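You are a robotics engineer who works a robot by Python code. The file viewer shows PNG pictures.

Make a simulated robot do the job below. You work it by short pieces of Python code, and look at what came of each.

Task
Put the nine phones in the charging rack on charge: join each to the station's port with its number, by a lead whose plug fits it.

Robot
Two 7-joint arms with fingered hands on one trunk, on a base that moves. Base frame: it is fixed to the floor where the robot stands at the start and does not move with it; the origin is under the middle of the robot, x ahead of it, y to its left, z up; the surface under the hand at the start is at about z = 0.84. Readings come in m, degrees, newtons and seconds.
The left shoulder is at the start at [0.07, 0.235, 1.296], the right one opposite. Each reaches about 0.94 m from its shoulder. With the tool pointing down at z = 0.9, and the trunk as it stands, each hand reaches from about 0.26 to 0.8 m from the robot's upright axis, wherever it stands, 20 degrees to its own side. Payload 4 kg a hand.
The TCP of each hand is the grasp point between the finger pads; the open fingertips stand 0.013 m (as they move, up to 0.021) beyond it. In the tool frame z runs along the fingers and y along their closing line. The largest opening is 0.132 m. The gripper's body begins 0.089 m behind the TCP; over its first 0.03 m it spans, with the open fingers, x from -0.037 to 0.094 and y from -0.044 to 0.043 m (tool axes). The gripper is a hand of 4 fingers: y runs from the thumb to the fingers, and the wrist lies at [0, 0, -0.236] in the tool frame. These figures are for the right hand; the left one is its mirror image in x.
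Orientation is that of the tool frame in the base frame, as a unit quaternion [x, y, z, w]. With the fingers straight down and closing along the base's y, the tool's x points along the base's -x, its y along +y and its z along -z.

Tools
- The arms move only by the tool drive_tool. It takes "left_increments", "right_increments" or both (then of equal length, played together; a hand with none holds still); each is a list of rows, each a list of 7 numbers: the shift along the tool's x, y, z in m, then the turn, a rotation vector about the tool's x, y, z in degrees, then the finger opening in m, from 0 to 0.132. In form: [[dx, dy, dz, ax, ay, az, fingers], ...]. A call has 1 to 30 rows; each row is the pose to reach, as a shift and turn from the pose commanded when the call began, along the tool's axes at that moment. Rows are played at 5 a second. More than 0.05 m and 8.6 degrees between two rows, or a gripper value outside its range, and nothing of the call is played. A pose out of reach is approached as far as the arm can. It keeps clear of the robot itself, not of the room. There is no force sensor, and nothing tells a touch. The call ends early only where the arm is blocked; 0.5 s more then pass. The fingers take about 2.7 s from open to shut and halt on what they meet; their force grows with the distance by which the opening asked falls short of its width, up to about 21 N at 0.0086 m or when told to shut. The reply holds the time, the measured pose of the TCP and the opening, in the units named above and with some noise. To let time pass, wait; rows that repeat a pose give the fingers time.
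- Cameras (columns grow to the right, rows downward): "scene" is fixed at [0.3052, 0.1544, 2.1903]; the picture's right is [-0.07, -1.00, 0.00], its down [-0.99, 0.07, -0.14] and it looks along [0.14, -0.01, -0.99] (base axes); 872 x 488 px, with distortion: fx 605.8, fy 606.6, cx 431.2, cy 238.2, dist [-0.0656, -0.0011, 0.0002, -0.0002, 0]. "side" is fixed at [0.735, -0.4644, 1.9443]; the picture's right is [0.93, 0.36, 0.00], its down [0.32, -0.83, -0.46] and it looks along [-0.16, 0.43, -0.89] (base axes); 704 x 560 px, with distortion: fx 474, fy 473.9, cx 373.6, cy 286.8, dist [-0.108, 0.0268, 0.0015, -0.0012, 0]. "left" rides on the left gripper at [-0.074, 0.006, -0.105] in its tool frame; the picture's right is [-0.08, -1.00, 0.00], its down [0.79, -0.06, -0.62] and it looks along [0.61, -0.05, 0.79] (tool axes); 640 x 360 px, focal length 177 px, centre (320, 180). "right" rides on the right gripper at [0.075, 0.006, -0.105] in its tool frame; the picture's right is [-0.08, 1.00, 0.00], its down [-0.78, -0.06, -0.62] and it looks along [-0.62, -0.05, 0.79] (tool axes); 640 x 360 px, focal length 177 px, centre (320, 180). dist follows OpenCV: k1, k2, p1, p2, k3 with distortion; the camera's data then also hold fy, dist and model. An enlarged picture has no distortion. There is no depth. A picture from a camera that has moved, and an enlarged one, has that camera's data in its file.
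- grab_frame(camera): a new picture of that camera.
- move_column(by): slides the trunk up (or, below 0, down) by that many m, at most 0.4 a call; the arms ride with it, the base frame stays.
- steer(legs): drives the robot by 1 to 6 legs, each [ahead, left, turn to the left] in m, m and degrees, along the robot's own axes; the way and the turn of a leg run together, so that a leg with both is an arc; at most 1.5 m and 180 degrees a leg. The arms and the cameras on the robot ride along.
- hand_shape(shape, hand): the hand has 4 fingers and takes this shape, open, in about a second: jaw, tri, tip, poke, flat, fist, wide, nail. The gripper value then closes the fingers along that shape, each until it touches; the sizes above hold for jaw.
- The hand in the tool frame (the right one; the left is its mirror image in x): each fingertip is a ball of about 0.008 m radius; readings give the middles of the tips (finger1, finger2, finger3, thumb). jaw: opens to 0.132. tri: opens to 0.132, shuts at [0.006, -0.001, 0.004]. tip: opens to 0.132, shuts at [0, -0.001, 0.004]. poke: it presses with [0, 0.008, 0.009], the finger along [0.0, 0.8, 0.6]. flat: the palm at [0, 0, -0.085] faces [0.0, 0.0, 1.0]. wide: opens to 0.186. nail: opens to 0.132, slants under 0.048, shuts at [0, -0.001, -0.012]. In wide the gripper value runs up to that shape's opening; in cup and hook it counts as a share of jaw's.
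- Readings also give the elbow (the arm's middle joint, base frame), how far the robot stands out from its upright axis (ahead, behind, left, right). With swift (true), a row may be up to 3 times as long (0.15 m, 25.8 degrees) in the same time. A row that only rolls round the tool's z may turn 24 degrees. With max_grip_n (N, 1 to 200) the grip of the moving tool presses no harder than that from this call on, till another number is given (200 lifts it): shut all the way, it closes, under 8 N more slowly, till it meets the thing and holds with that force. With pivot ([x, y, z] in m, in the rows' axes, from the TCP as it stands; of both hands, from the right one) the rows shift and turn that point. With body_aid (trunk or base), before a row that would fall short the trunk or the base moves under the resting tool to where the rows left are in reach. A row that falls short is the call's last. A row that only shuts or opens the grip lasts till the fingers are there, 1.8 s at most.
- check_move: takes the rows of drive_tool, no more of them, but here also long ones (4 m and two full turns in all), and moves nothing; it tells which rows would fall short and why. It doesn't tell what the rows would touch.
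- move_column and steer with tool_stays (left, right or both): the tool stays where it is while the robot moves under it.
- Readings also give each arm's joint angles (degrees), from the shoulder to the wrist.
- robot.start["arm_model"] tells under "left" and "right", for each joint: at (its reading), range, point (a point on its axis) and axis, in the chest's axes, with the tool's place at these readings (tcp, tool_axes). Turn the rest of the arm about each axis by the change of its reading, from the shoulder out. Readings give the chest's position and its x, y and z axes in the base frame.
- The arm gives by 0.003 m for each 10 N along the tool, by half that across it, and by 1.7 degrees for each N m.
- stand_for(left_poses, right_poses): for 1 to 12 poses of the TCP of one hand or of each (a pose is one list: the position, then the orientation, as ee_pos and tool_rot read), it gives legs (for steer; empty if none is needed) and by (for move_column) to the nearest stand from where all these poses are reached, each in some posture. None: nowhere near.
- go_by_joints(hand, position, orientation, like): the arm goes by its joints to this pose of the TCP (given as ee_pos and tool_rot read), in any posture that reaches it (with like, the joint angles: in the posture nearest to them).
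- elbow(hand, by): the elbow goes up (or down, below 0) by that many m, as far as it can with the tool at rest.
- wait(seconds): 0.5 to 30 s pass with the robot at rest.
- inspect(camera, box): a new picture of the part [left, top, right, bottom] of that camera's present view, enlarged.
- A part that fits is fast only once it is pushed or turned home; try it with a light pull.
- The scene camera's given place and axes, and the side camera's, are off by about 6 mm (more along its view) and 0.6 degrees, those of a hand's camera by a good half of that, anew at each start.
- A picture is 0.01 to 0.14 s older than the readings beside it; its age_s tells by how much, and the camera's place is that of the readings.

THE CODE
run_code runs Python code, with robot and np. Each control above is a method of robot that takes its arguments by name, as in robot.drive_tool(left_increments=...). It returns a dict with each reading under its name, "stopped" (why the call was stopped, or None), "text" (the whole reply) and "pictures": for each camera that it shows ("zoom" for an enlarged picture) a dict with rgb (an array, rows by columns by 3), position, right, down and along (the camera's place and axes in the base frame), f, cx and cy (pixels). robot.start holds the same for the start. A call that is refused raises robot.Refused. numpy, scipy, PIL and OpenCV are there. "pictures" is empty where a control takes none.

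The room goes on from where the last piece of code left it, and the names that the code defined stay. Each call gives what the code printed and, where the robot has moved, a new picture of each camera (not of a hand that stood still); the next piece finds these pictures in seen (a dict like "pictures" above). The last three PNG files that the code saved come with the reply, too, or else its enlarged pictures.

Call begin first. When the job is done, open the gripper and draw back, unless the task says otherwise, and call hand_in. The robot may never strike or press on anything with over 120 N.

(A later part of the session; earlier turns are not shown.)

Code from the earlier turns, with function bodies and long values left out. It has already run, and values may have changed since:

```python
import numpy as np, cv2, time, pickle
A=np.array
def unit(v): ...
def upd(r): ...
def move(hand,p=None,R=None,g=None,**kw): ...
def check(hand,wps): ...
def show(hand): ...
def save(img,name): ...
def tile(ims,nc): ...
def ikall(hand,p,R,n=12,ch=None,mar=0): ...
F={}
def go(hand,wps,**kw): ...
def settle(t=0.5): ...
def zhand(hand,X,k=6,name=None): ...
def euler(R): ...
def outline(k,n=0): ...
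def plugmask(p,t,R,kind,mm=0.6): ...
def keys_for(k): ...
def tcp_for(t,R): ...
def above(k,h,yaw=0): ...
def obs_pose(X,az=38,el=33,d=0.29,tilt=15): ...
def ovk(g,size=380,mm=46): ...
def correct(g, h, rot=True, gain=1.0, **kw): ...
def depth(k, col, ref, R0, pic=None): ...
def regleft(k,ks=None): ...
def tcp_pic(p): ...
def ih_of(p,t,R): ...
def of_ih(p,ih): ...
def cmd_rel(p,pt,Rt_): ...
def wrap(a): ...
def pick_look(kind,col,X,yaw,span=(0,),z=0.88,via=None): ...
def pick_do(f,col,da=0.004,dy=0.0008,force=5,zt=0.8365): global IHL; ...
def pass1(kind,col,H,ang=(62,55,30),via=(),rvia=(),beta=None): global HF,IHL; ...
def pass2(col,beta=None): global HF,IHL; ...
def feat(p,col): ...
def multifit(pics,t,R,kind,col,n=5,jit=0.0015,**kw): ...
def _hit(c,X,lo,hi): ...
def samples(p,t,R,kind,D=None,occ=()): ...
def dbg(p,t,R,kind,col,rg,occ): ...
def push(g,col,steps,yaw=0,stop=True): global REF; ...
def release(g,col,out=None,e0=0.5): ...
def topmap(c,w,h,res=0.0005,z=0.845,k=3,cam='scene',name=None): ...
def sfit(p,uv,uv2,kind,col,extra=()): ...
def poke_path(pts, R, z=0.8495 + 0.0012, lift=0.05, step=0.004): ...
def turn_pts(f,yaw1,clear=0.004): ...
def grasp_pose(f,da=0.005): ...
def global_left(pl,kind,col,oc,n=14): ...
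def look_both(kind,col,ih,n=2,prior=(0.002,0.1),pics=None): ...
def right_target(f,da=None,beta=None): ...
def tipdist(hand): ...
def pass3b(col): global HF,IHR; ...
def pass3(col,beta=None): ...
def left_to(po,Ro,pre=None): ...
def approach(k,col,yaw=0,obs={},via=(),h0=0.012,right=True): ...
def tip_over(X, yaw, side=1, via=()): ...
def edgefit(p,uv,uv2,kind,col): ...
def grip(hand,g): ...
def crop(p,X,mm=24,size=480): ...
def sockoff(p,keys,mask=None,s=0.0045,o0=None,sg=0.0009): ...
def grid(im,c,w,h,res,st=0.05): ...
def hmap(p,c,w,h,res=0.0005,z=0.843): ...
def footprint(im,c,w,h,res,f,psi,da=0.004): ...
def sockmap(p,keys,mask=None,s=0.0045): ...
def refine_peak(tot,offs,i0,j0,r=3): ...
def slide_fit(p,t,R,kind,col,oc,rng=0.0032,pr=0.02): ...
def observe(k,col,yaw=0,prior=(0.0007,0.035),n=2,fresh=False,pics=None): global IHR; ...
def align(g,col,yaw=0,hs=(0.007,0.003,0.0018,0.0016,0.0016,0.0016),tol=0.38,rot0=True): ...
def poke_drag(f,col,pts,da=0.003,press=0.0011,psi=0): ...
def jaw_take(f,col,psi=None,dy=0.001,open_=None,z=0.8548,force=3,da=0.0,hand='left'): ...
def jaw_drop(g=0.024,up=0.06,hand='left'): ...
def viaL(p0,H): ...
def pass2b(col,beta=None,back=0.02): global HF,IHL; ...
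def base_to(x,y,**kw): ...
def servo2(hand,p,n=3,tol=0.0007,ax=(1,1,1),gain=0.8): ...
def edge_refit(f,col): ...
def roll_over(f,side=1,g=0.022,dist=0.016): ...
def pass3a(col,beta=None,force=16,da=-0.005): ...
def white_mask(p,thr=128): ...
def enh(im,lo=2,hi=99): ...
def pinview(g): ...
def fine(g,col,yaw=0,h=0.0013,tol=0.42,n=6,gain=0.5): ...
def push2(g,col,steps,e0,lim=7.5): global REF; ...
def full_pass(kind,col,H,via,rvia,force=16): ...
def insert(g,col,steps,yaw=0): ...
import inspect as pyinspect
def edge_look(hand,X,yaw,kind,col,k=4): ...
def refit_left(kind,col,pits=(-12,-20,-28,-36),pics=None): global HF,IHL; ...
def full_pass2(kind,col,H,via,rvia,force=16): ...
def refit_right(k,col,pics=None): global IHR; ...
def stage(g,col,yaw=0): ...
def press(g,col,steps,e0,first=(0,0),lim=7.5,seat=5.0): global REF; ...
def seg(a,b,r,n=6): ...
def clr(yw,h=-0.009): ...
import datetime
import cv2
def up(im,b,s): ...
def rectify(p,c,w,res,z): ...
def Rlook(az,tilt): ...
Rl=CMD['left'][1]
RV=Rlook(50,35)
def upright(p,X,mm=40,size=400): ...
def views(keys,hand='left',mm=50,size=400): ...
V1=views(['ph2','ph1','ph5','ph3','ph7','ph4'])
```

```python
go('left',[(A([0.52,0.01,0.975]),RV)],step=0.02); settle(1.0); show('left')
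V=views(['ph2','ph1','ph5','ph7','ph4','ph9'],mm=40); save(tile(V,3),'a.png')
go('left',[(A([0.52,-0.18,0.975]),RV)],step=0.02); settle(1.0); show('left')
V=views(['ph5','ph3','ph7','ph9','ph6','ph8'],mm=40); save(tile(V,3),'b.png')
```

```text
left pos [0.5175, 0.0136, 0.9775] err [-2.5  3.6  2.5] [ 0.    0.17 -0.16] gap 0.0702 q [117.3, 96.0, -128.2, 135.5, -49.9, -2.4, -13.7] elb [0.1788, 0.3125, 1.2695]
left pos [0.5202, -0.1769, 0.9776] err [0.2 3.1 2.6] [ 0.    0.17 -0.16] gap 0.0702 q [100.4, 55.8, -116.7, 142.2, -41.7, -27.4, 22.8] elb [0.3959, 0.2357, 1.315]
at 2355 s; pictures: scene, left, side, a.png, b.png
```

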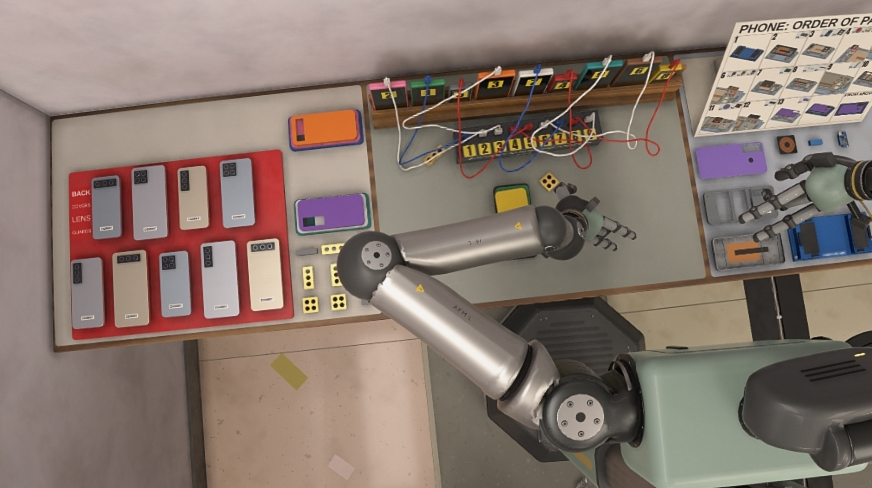

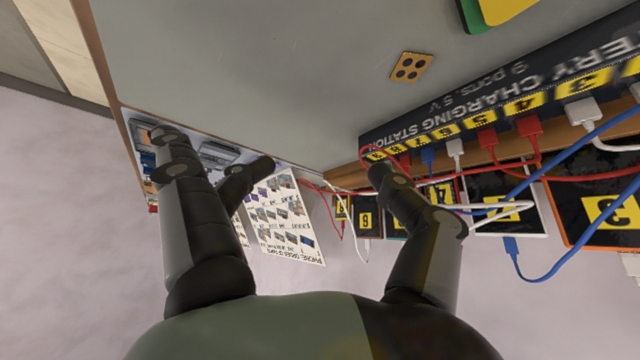

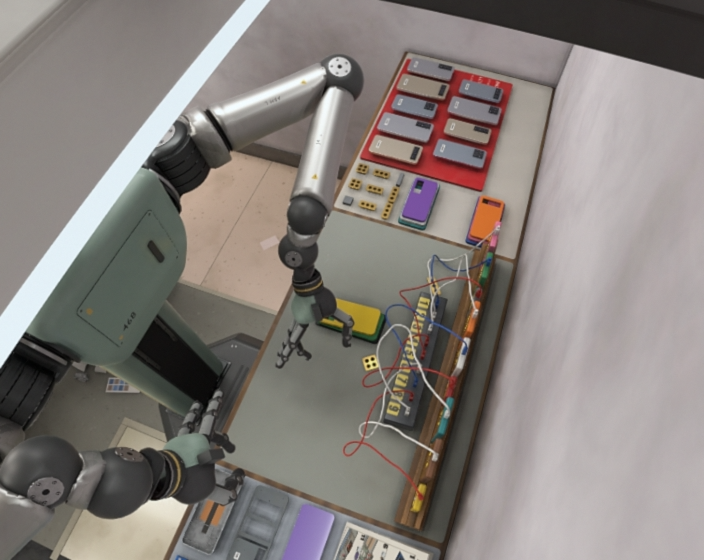

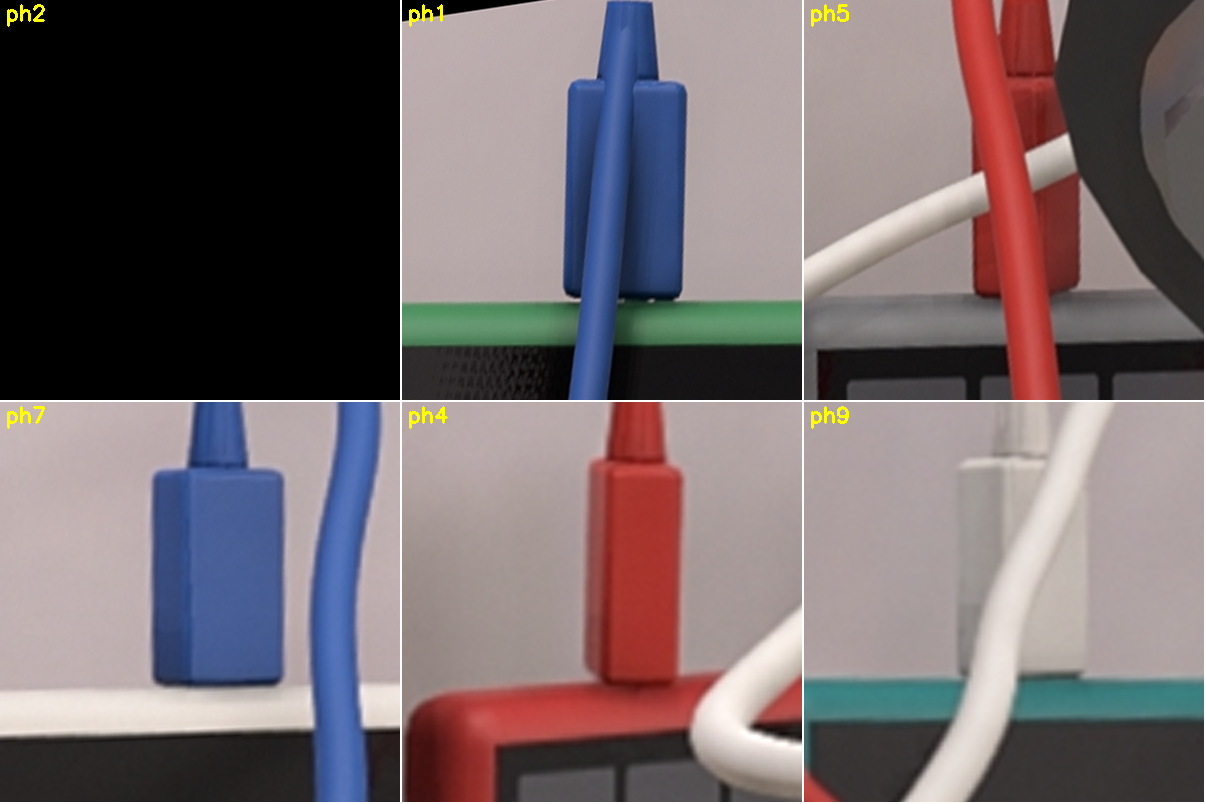

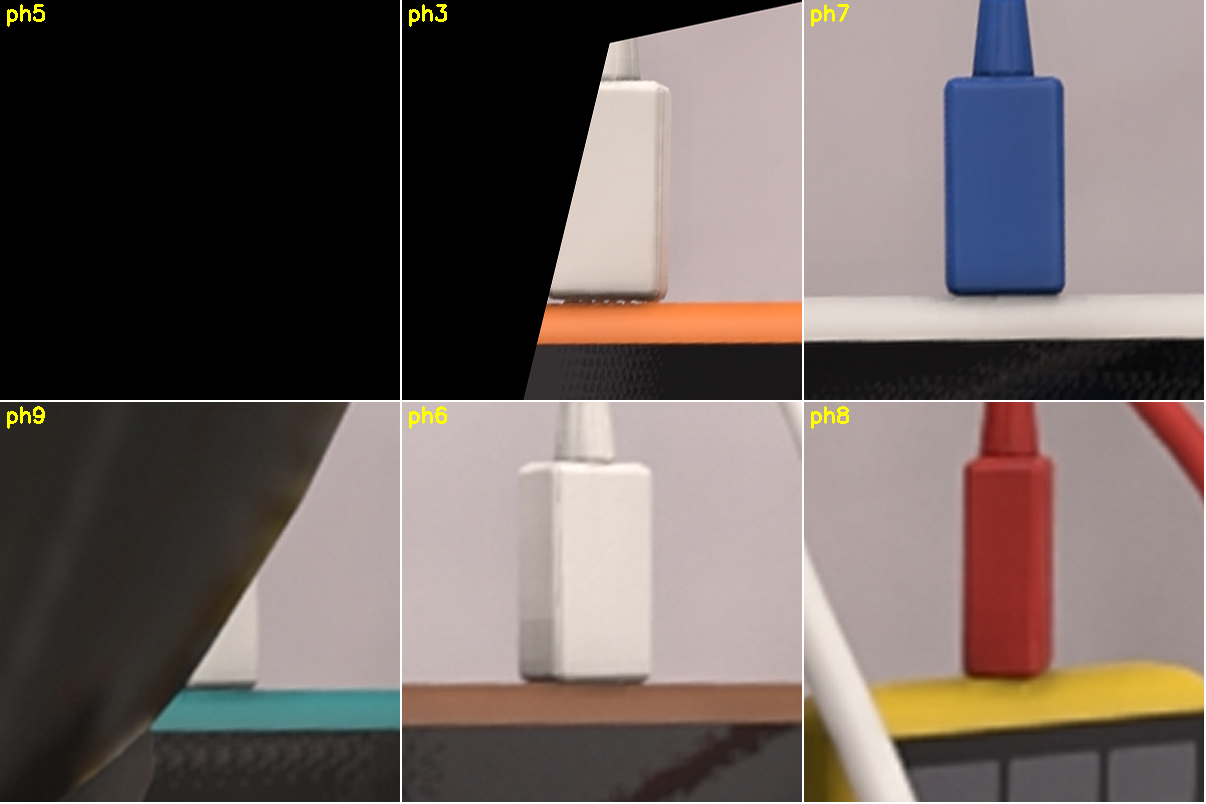

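```python
go('left',[(A([0.52,-0.18,0.937]),RV)],step=0.02); settle(1.0); show('left')
V=views(['ph8'],mm=40)
go('left',[(A([0.52,-0.03,0.937]),RV)],step=0.02); settle(1.0); show('left')
V+=views(['ph4','ph5'],mm=40); save(tile(V,3),'a.png')
go('left',[(A([0.52,-0.03,0.912]),RV)],step=0.02); settle(1.0); show('left')
W1=views(['st%d'%i for i in range(1,10)],mm=44); save(tile(W1,3),'b.png')
go('left',[(A([0.52,-0.16,0.912]),RV)],step=0.02); settle(1.0); show('left')
W2=views(['st%d'%i for i in range(1,10)],mm=44); save(tile(W2,3),'c.png')
```

```text
left pos [0.5206, -0.176, 0.9396] err [0.6 4.  2.6] [ 0.    0.17 -0.16] gap 0.0702 q [95.5, 55.4, -119.9, 139.2, -35.3, -30.8, 15.6] elb [0.395, 0.2325, 1.2915]
left pos [0.5196, -0.027, 0.939] err [-0.4  3.   2. ] [ 0.    0.17 -0.16] gap 0.0702 q [97.2, 87.0, -120.5, 135.7, -37.5, -11.2, -12.3] elb [0.2218, 0.3087, 1.2812]
left pos [0.5198, -0.0264, 0.9141] err [-0.2  3.6  2.1] [ 0.    0.17 -0.16] gap 0.0702 q [93.5, 85.3, -122.4, 133.4, -32.3, -12.5, -15.6] elb [0.2333, 0.3046, 1.2806]
left pos [0.5197, -0.1571, 0.9139] err [-0.3  2.9  1.9] [ 0.    0.17 -0.16] gap 0.0702 q [89.2, 59.9, -119.6, 137.0, -30.8, -30.9, 5.7] elb [0.3757, 0.2523, 1.2711]
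at 2365 s; pictures: scene, left, side, a.png, b.png, c.png
```

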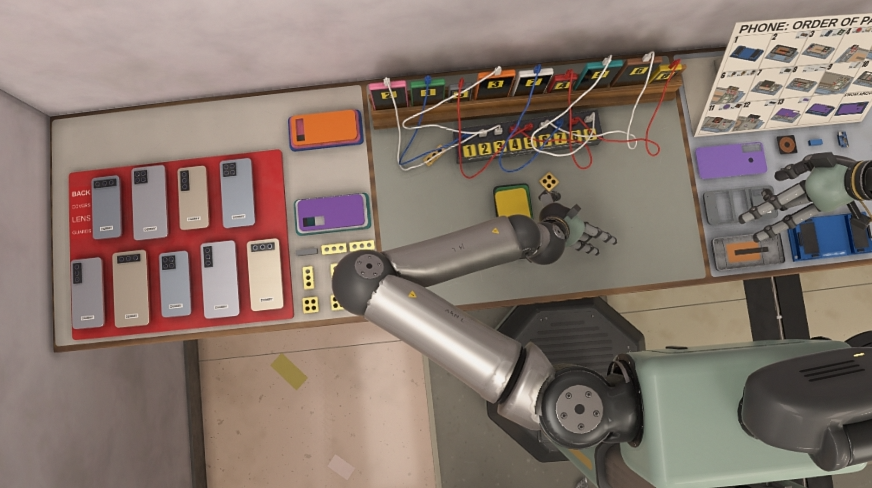

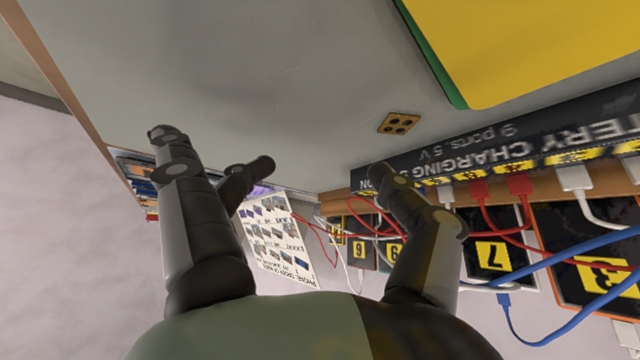

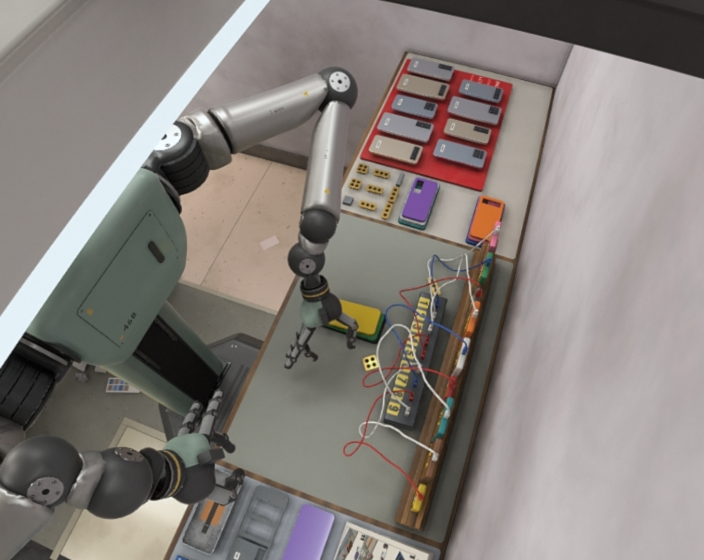

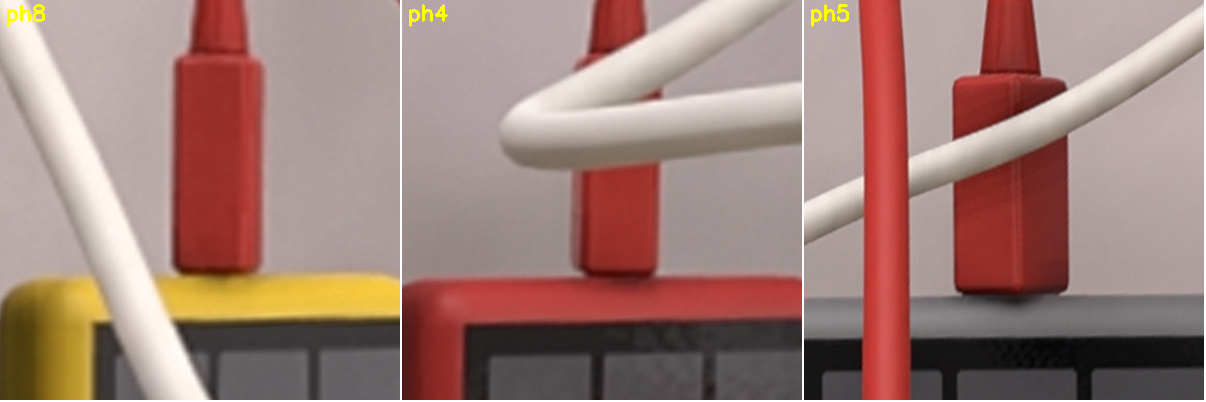

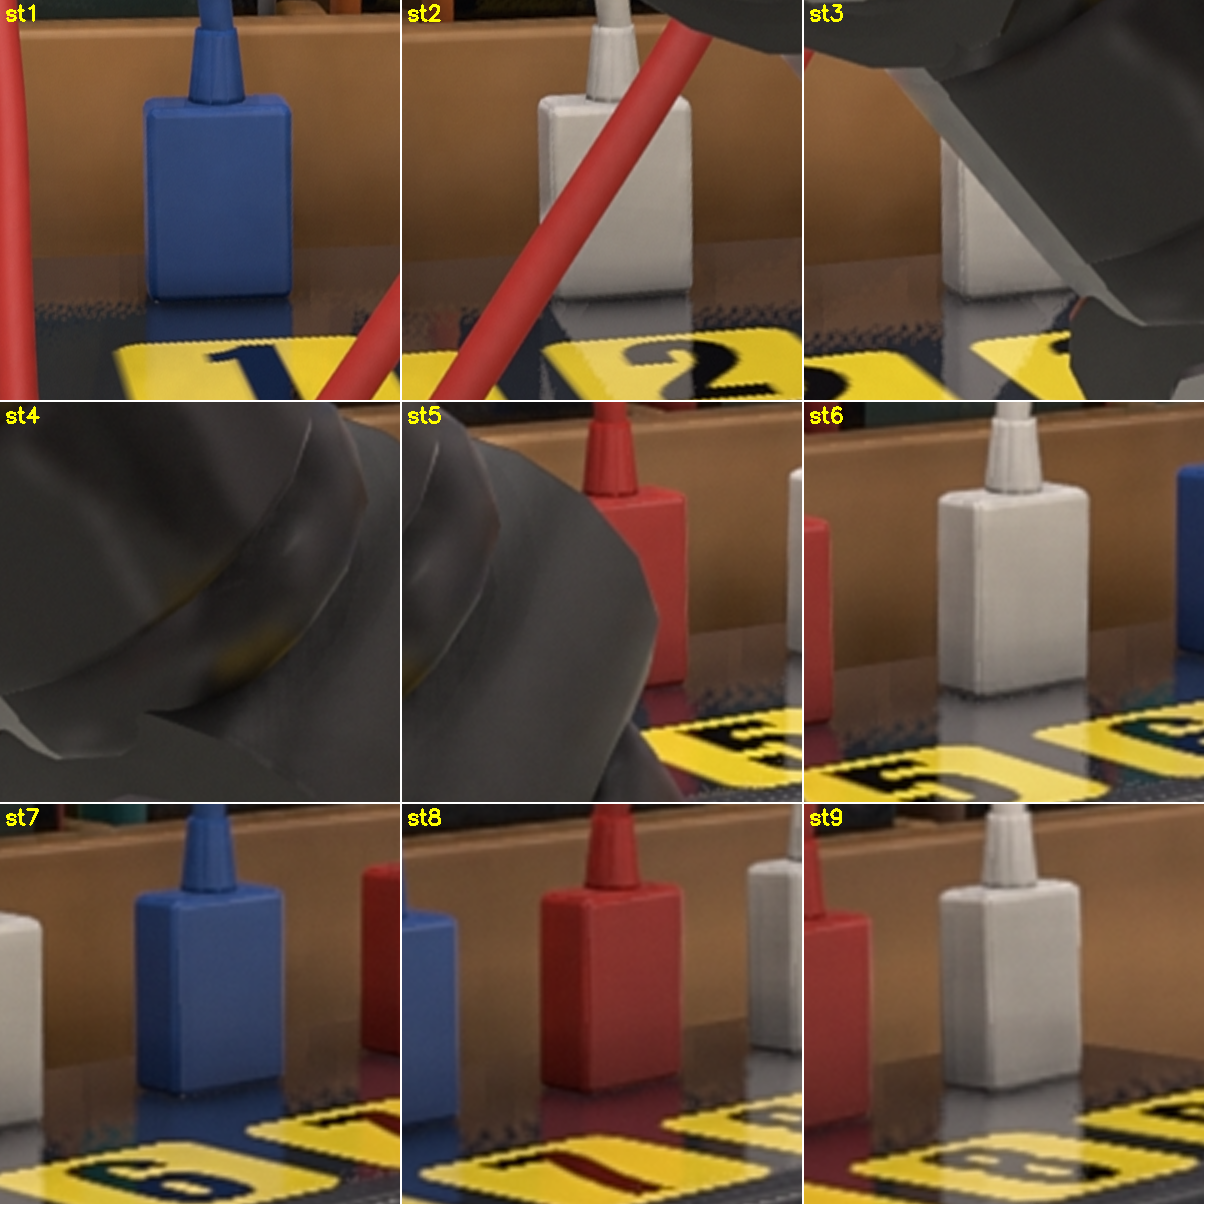

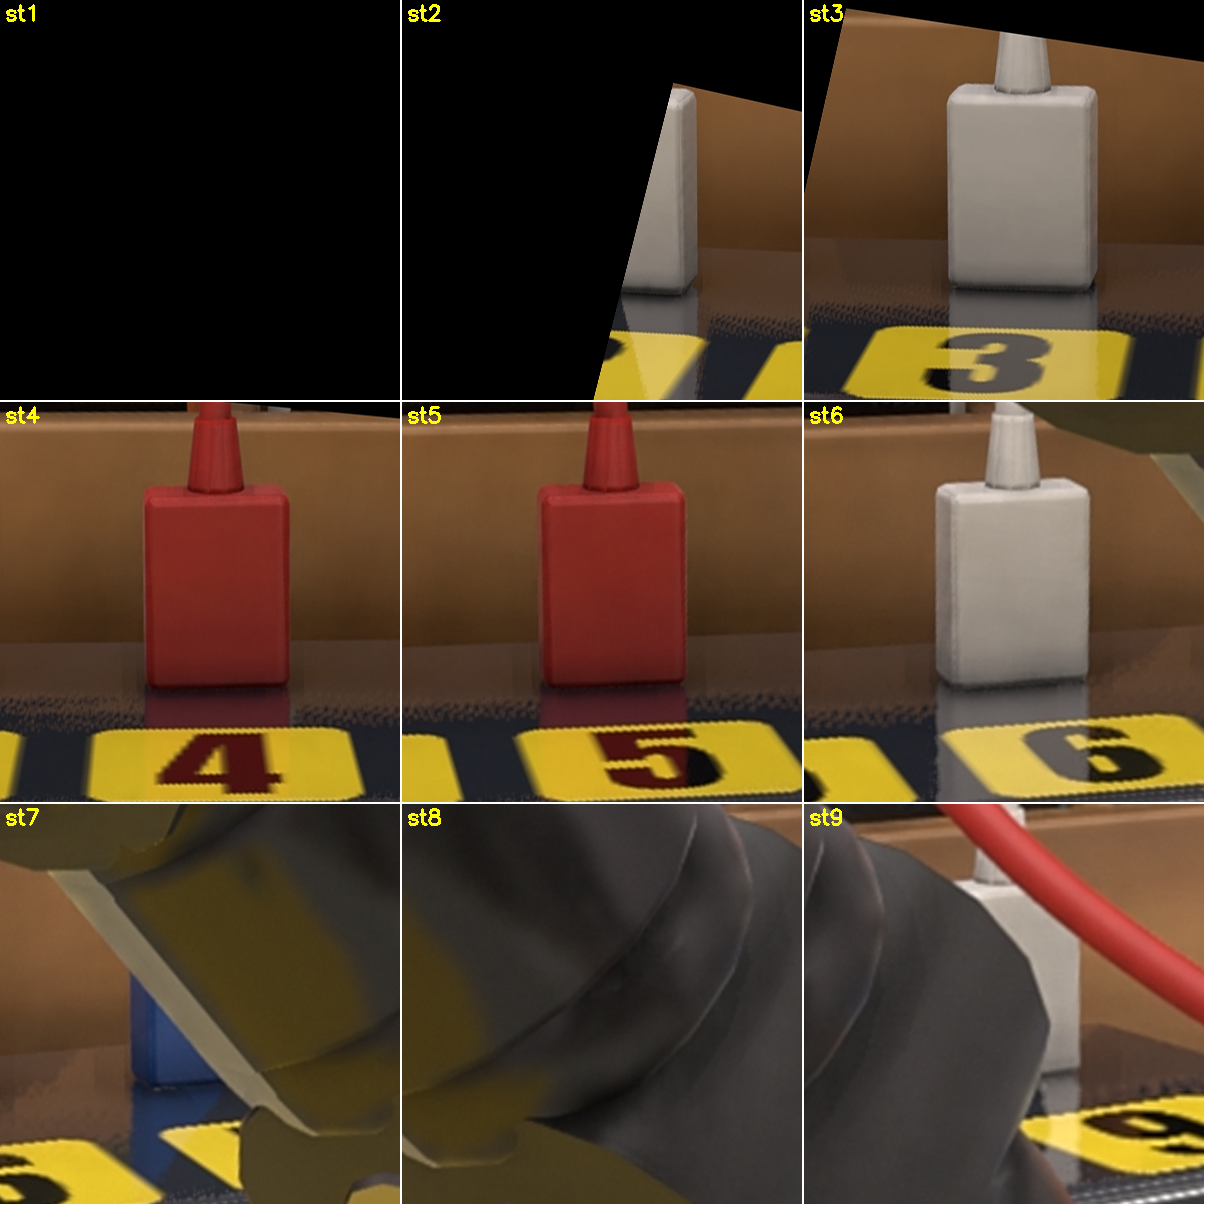

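```python
go('left',[(A([0.515,-0.16,0.98]),RV),(A([0.51,0.0,1.02]),RV),(A([0.50,0.15,1.04]),RV),(A([0.46,0.26,1.06]),RV)],step=0.02)
move('left',g=0.12); move('right',g=0.12)
upd(robot.wait(seconds=8))
show('left'); show('right')
a=robot.inspect(camera='scene',box=[360,30,700,220])
b=robot.inspect(camera='side',box=[290,210,540,520])
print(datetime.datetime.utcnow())
```

```text
left left hand would fall short: row 4 (row 4: joint 1, 5 at its end (1 is at the shoulder); short by 0.028 m and 0.0 degrees; another posture of the arm reaches the last pose; with body_aid the robot looks for a place from which the rows are in reach)
Traceback (most recent call last):
  File "code321", line 1, in <module>
    go('left',[(A([0.515,-0.16,0.98]),RV),(A([0.51,0.0,1.02]),RV),(A([0.50,0.15,1.04]),RV),(A([0.46,0.26,1.06]),RV)],step=0.02)
    ~~^^^^^^^^^^^^^^^^^^^^^^^^^^^^^^^^^^^^^^^^^^^^^^^^^^^^^^^^^^^^^^^^^^^^^^^^^^^^^^^^^^^^^^^^^^^^^^^^^^^^^^^^^^^^^^^^^^^^^^^^^
RuntimeError: out of reach
at 2365 s; pictures: scene, side
```

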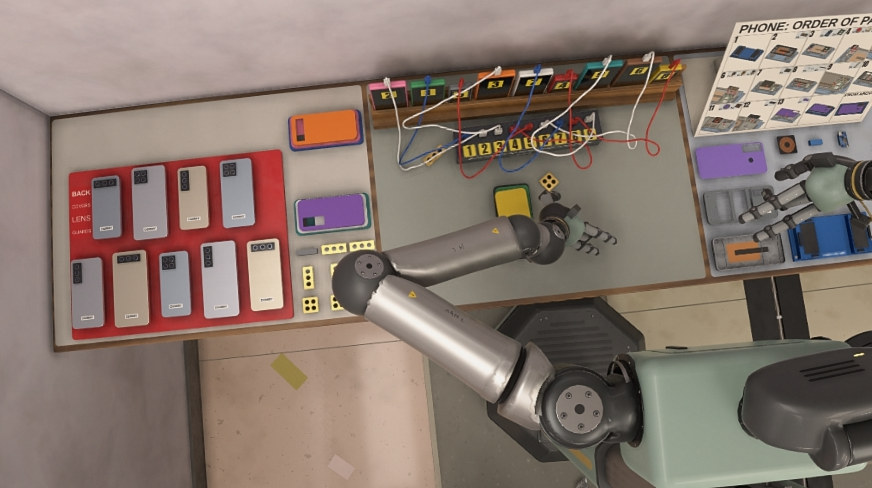

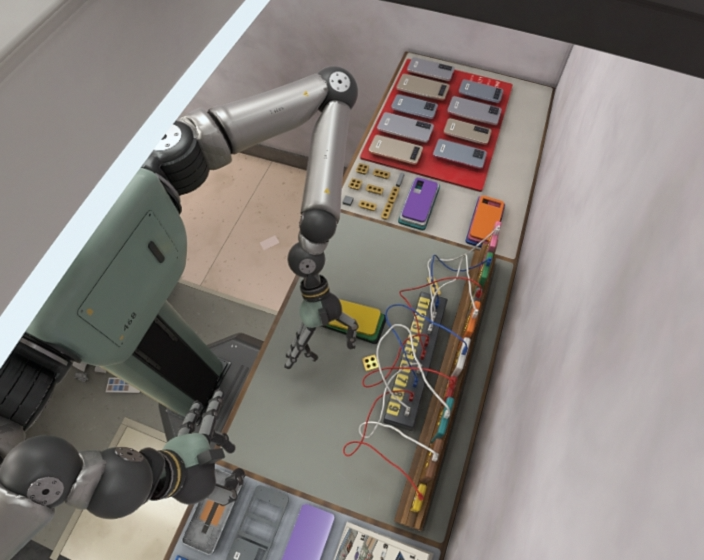

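```python
base_w=[(A([0.515,-0.16,0.98]),RV),(A([0.51,0.0,1.02]),RV),(A([0.50,0.15,1.03]),RV)]
for last in (A([0.46,0.26,1.02]),A([0.48,0.24,1.03]),None):
    w=base_w+([(last,RV)] if last is not None else [])
    s=check('left',w); print(s)
    if s.startswith('every'): break
go('left',w,step=0.02)
move('left',g=0.12); move('right',g=0.12)
upd(robot.wait(seconds=8))
show('left'); show('right')
a=robot.inspect(camera='scene',box=[360,30,700,220])
b=robot.inspect(camera='side',box=[290,210,540,520])
```

```text
every row is in reach
left fingertips at the last pose, as now bent (base frame): [[0.372, 0.218, 1.014], [0.429, 0.234, 1.019], [0.388, 0.188, 1.045], [0.495, 0.291, 1.02]]
left pos [0.4595, 0.2628, 1.0234] err [-0.5  2.8  3.4] [ 0.    0.17 -0.16] gap 0.1193 q [-62.8, 66.4, 76.2, 103.4, -84.4, 21.7, -55.3] elb [0.0788, 0.2965, 1.2319]
right pos [0.4983, -0.4598, 1.1712] err [-1.7  0.2  1.2] [0.25 0.06 0.09] gap 0.118 q [135.0, 65.1, -101.7, 139.3, -72.5, 27.3, 38.1] elb [0.2992, -0.8089, 1.4091]
at 2384 s; pictures: scene, right, left, side, 3454_zoom.png, 3455_zoom.png
```

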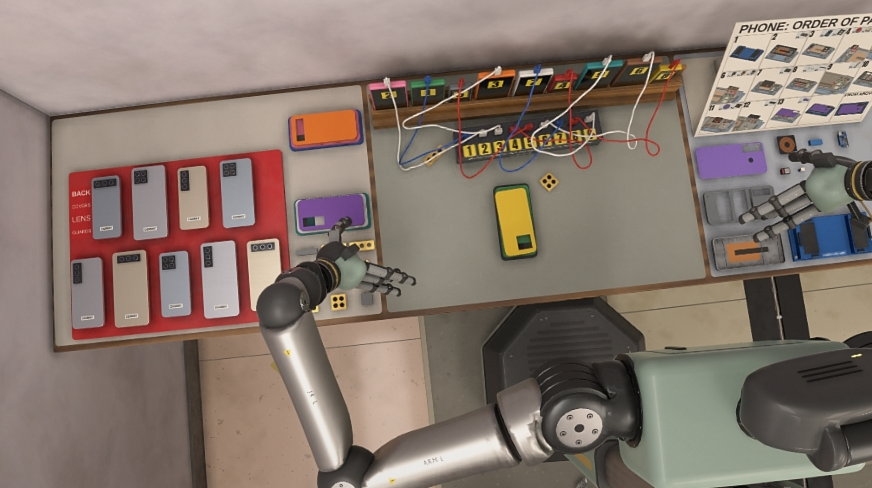

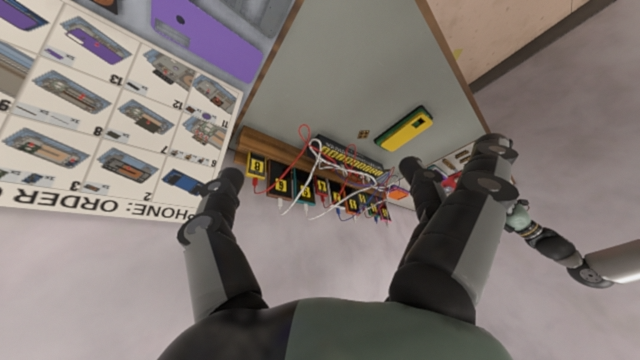

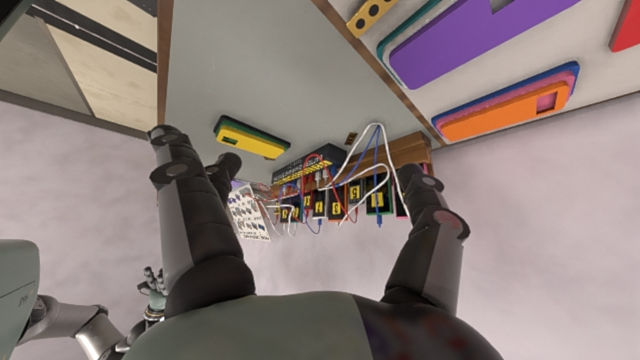

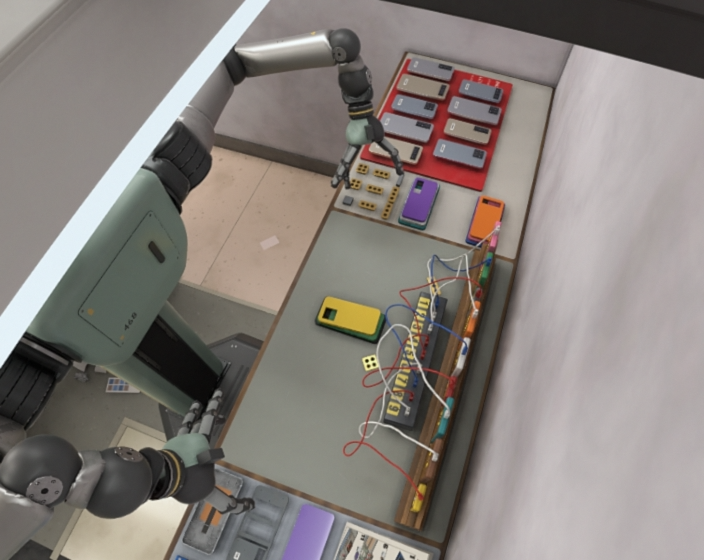

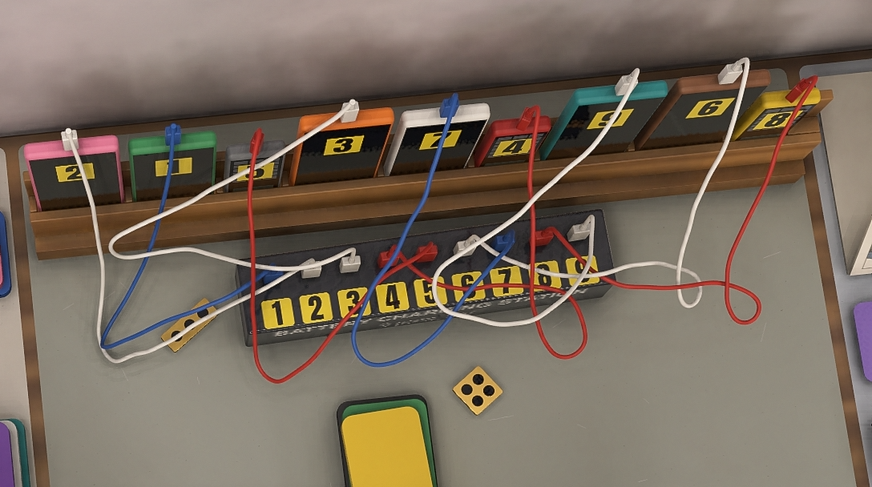

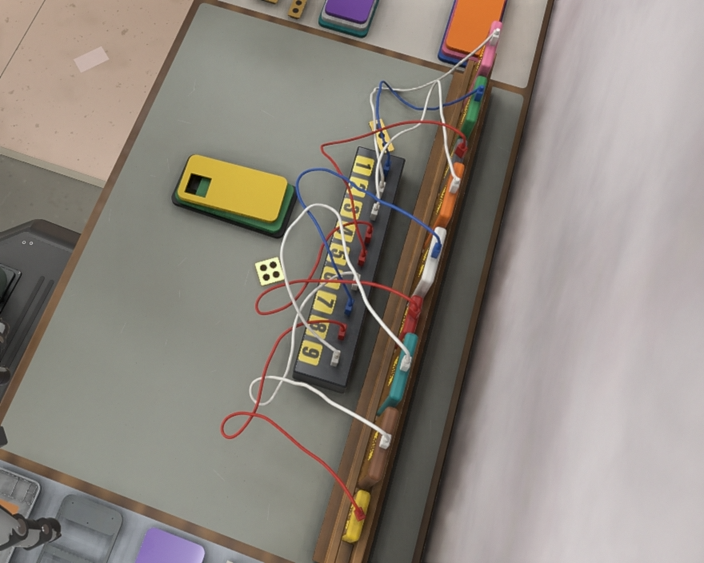

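Request:
hand_in()

```text
Handed in.
```

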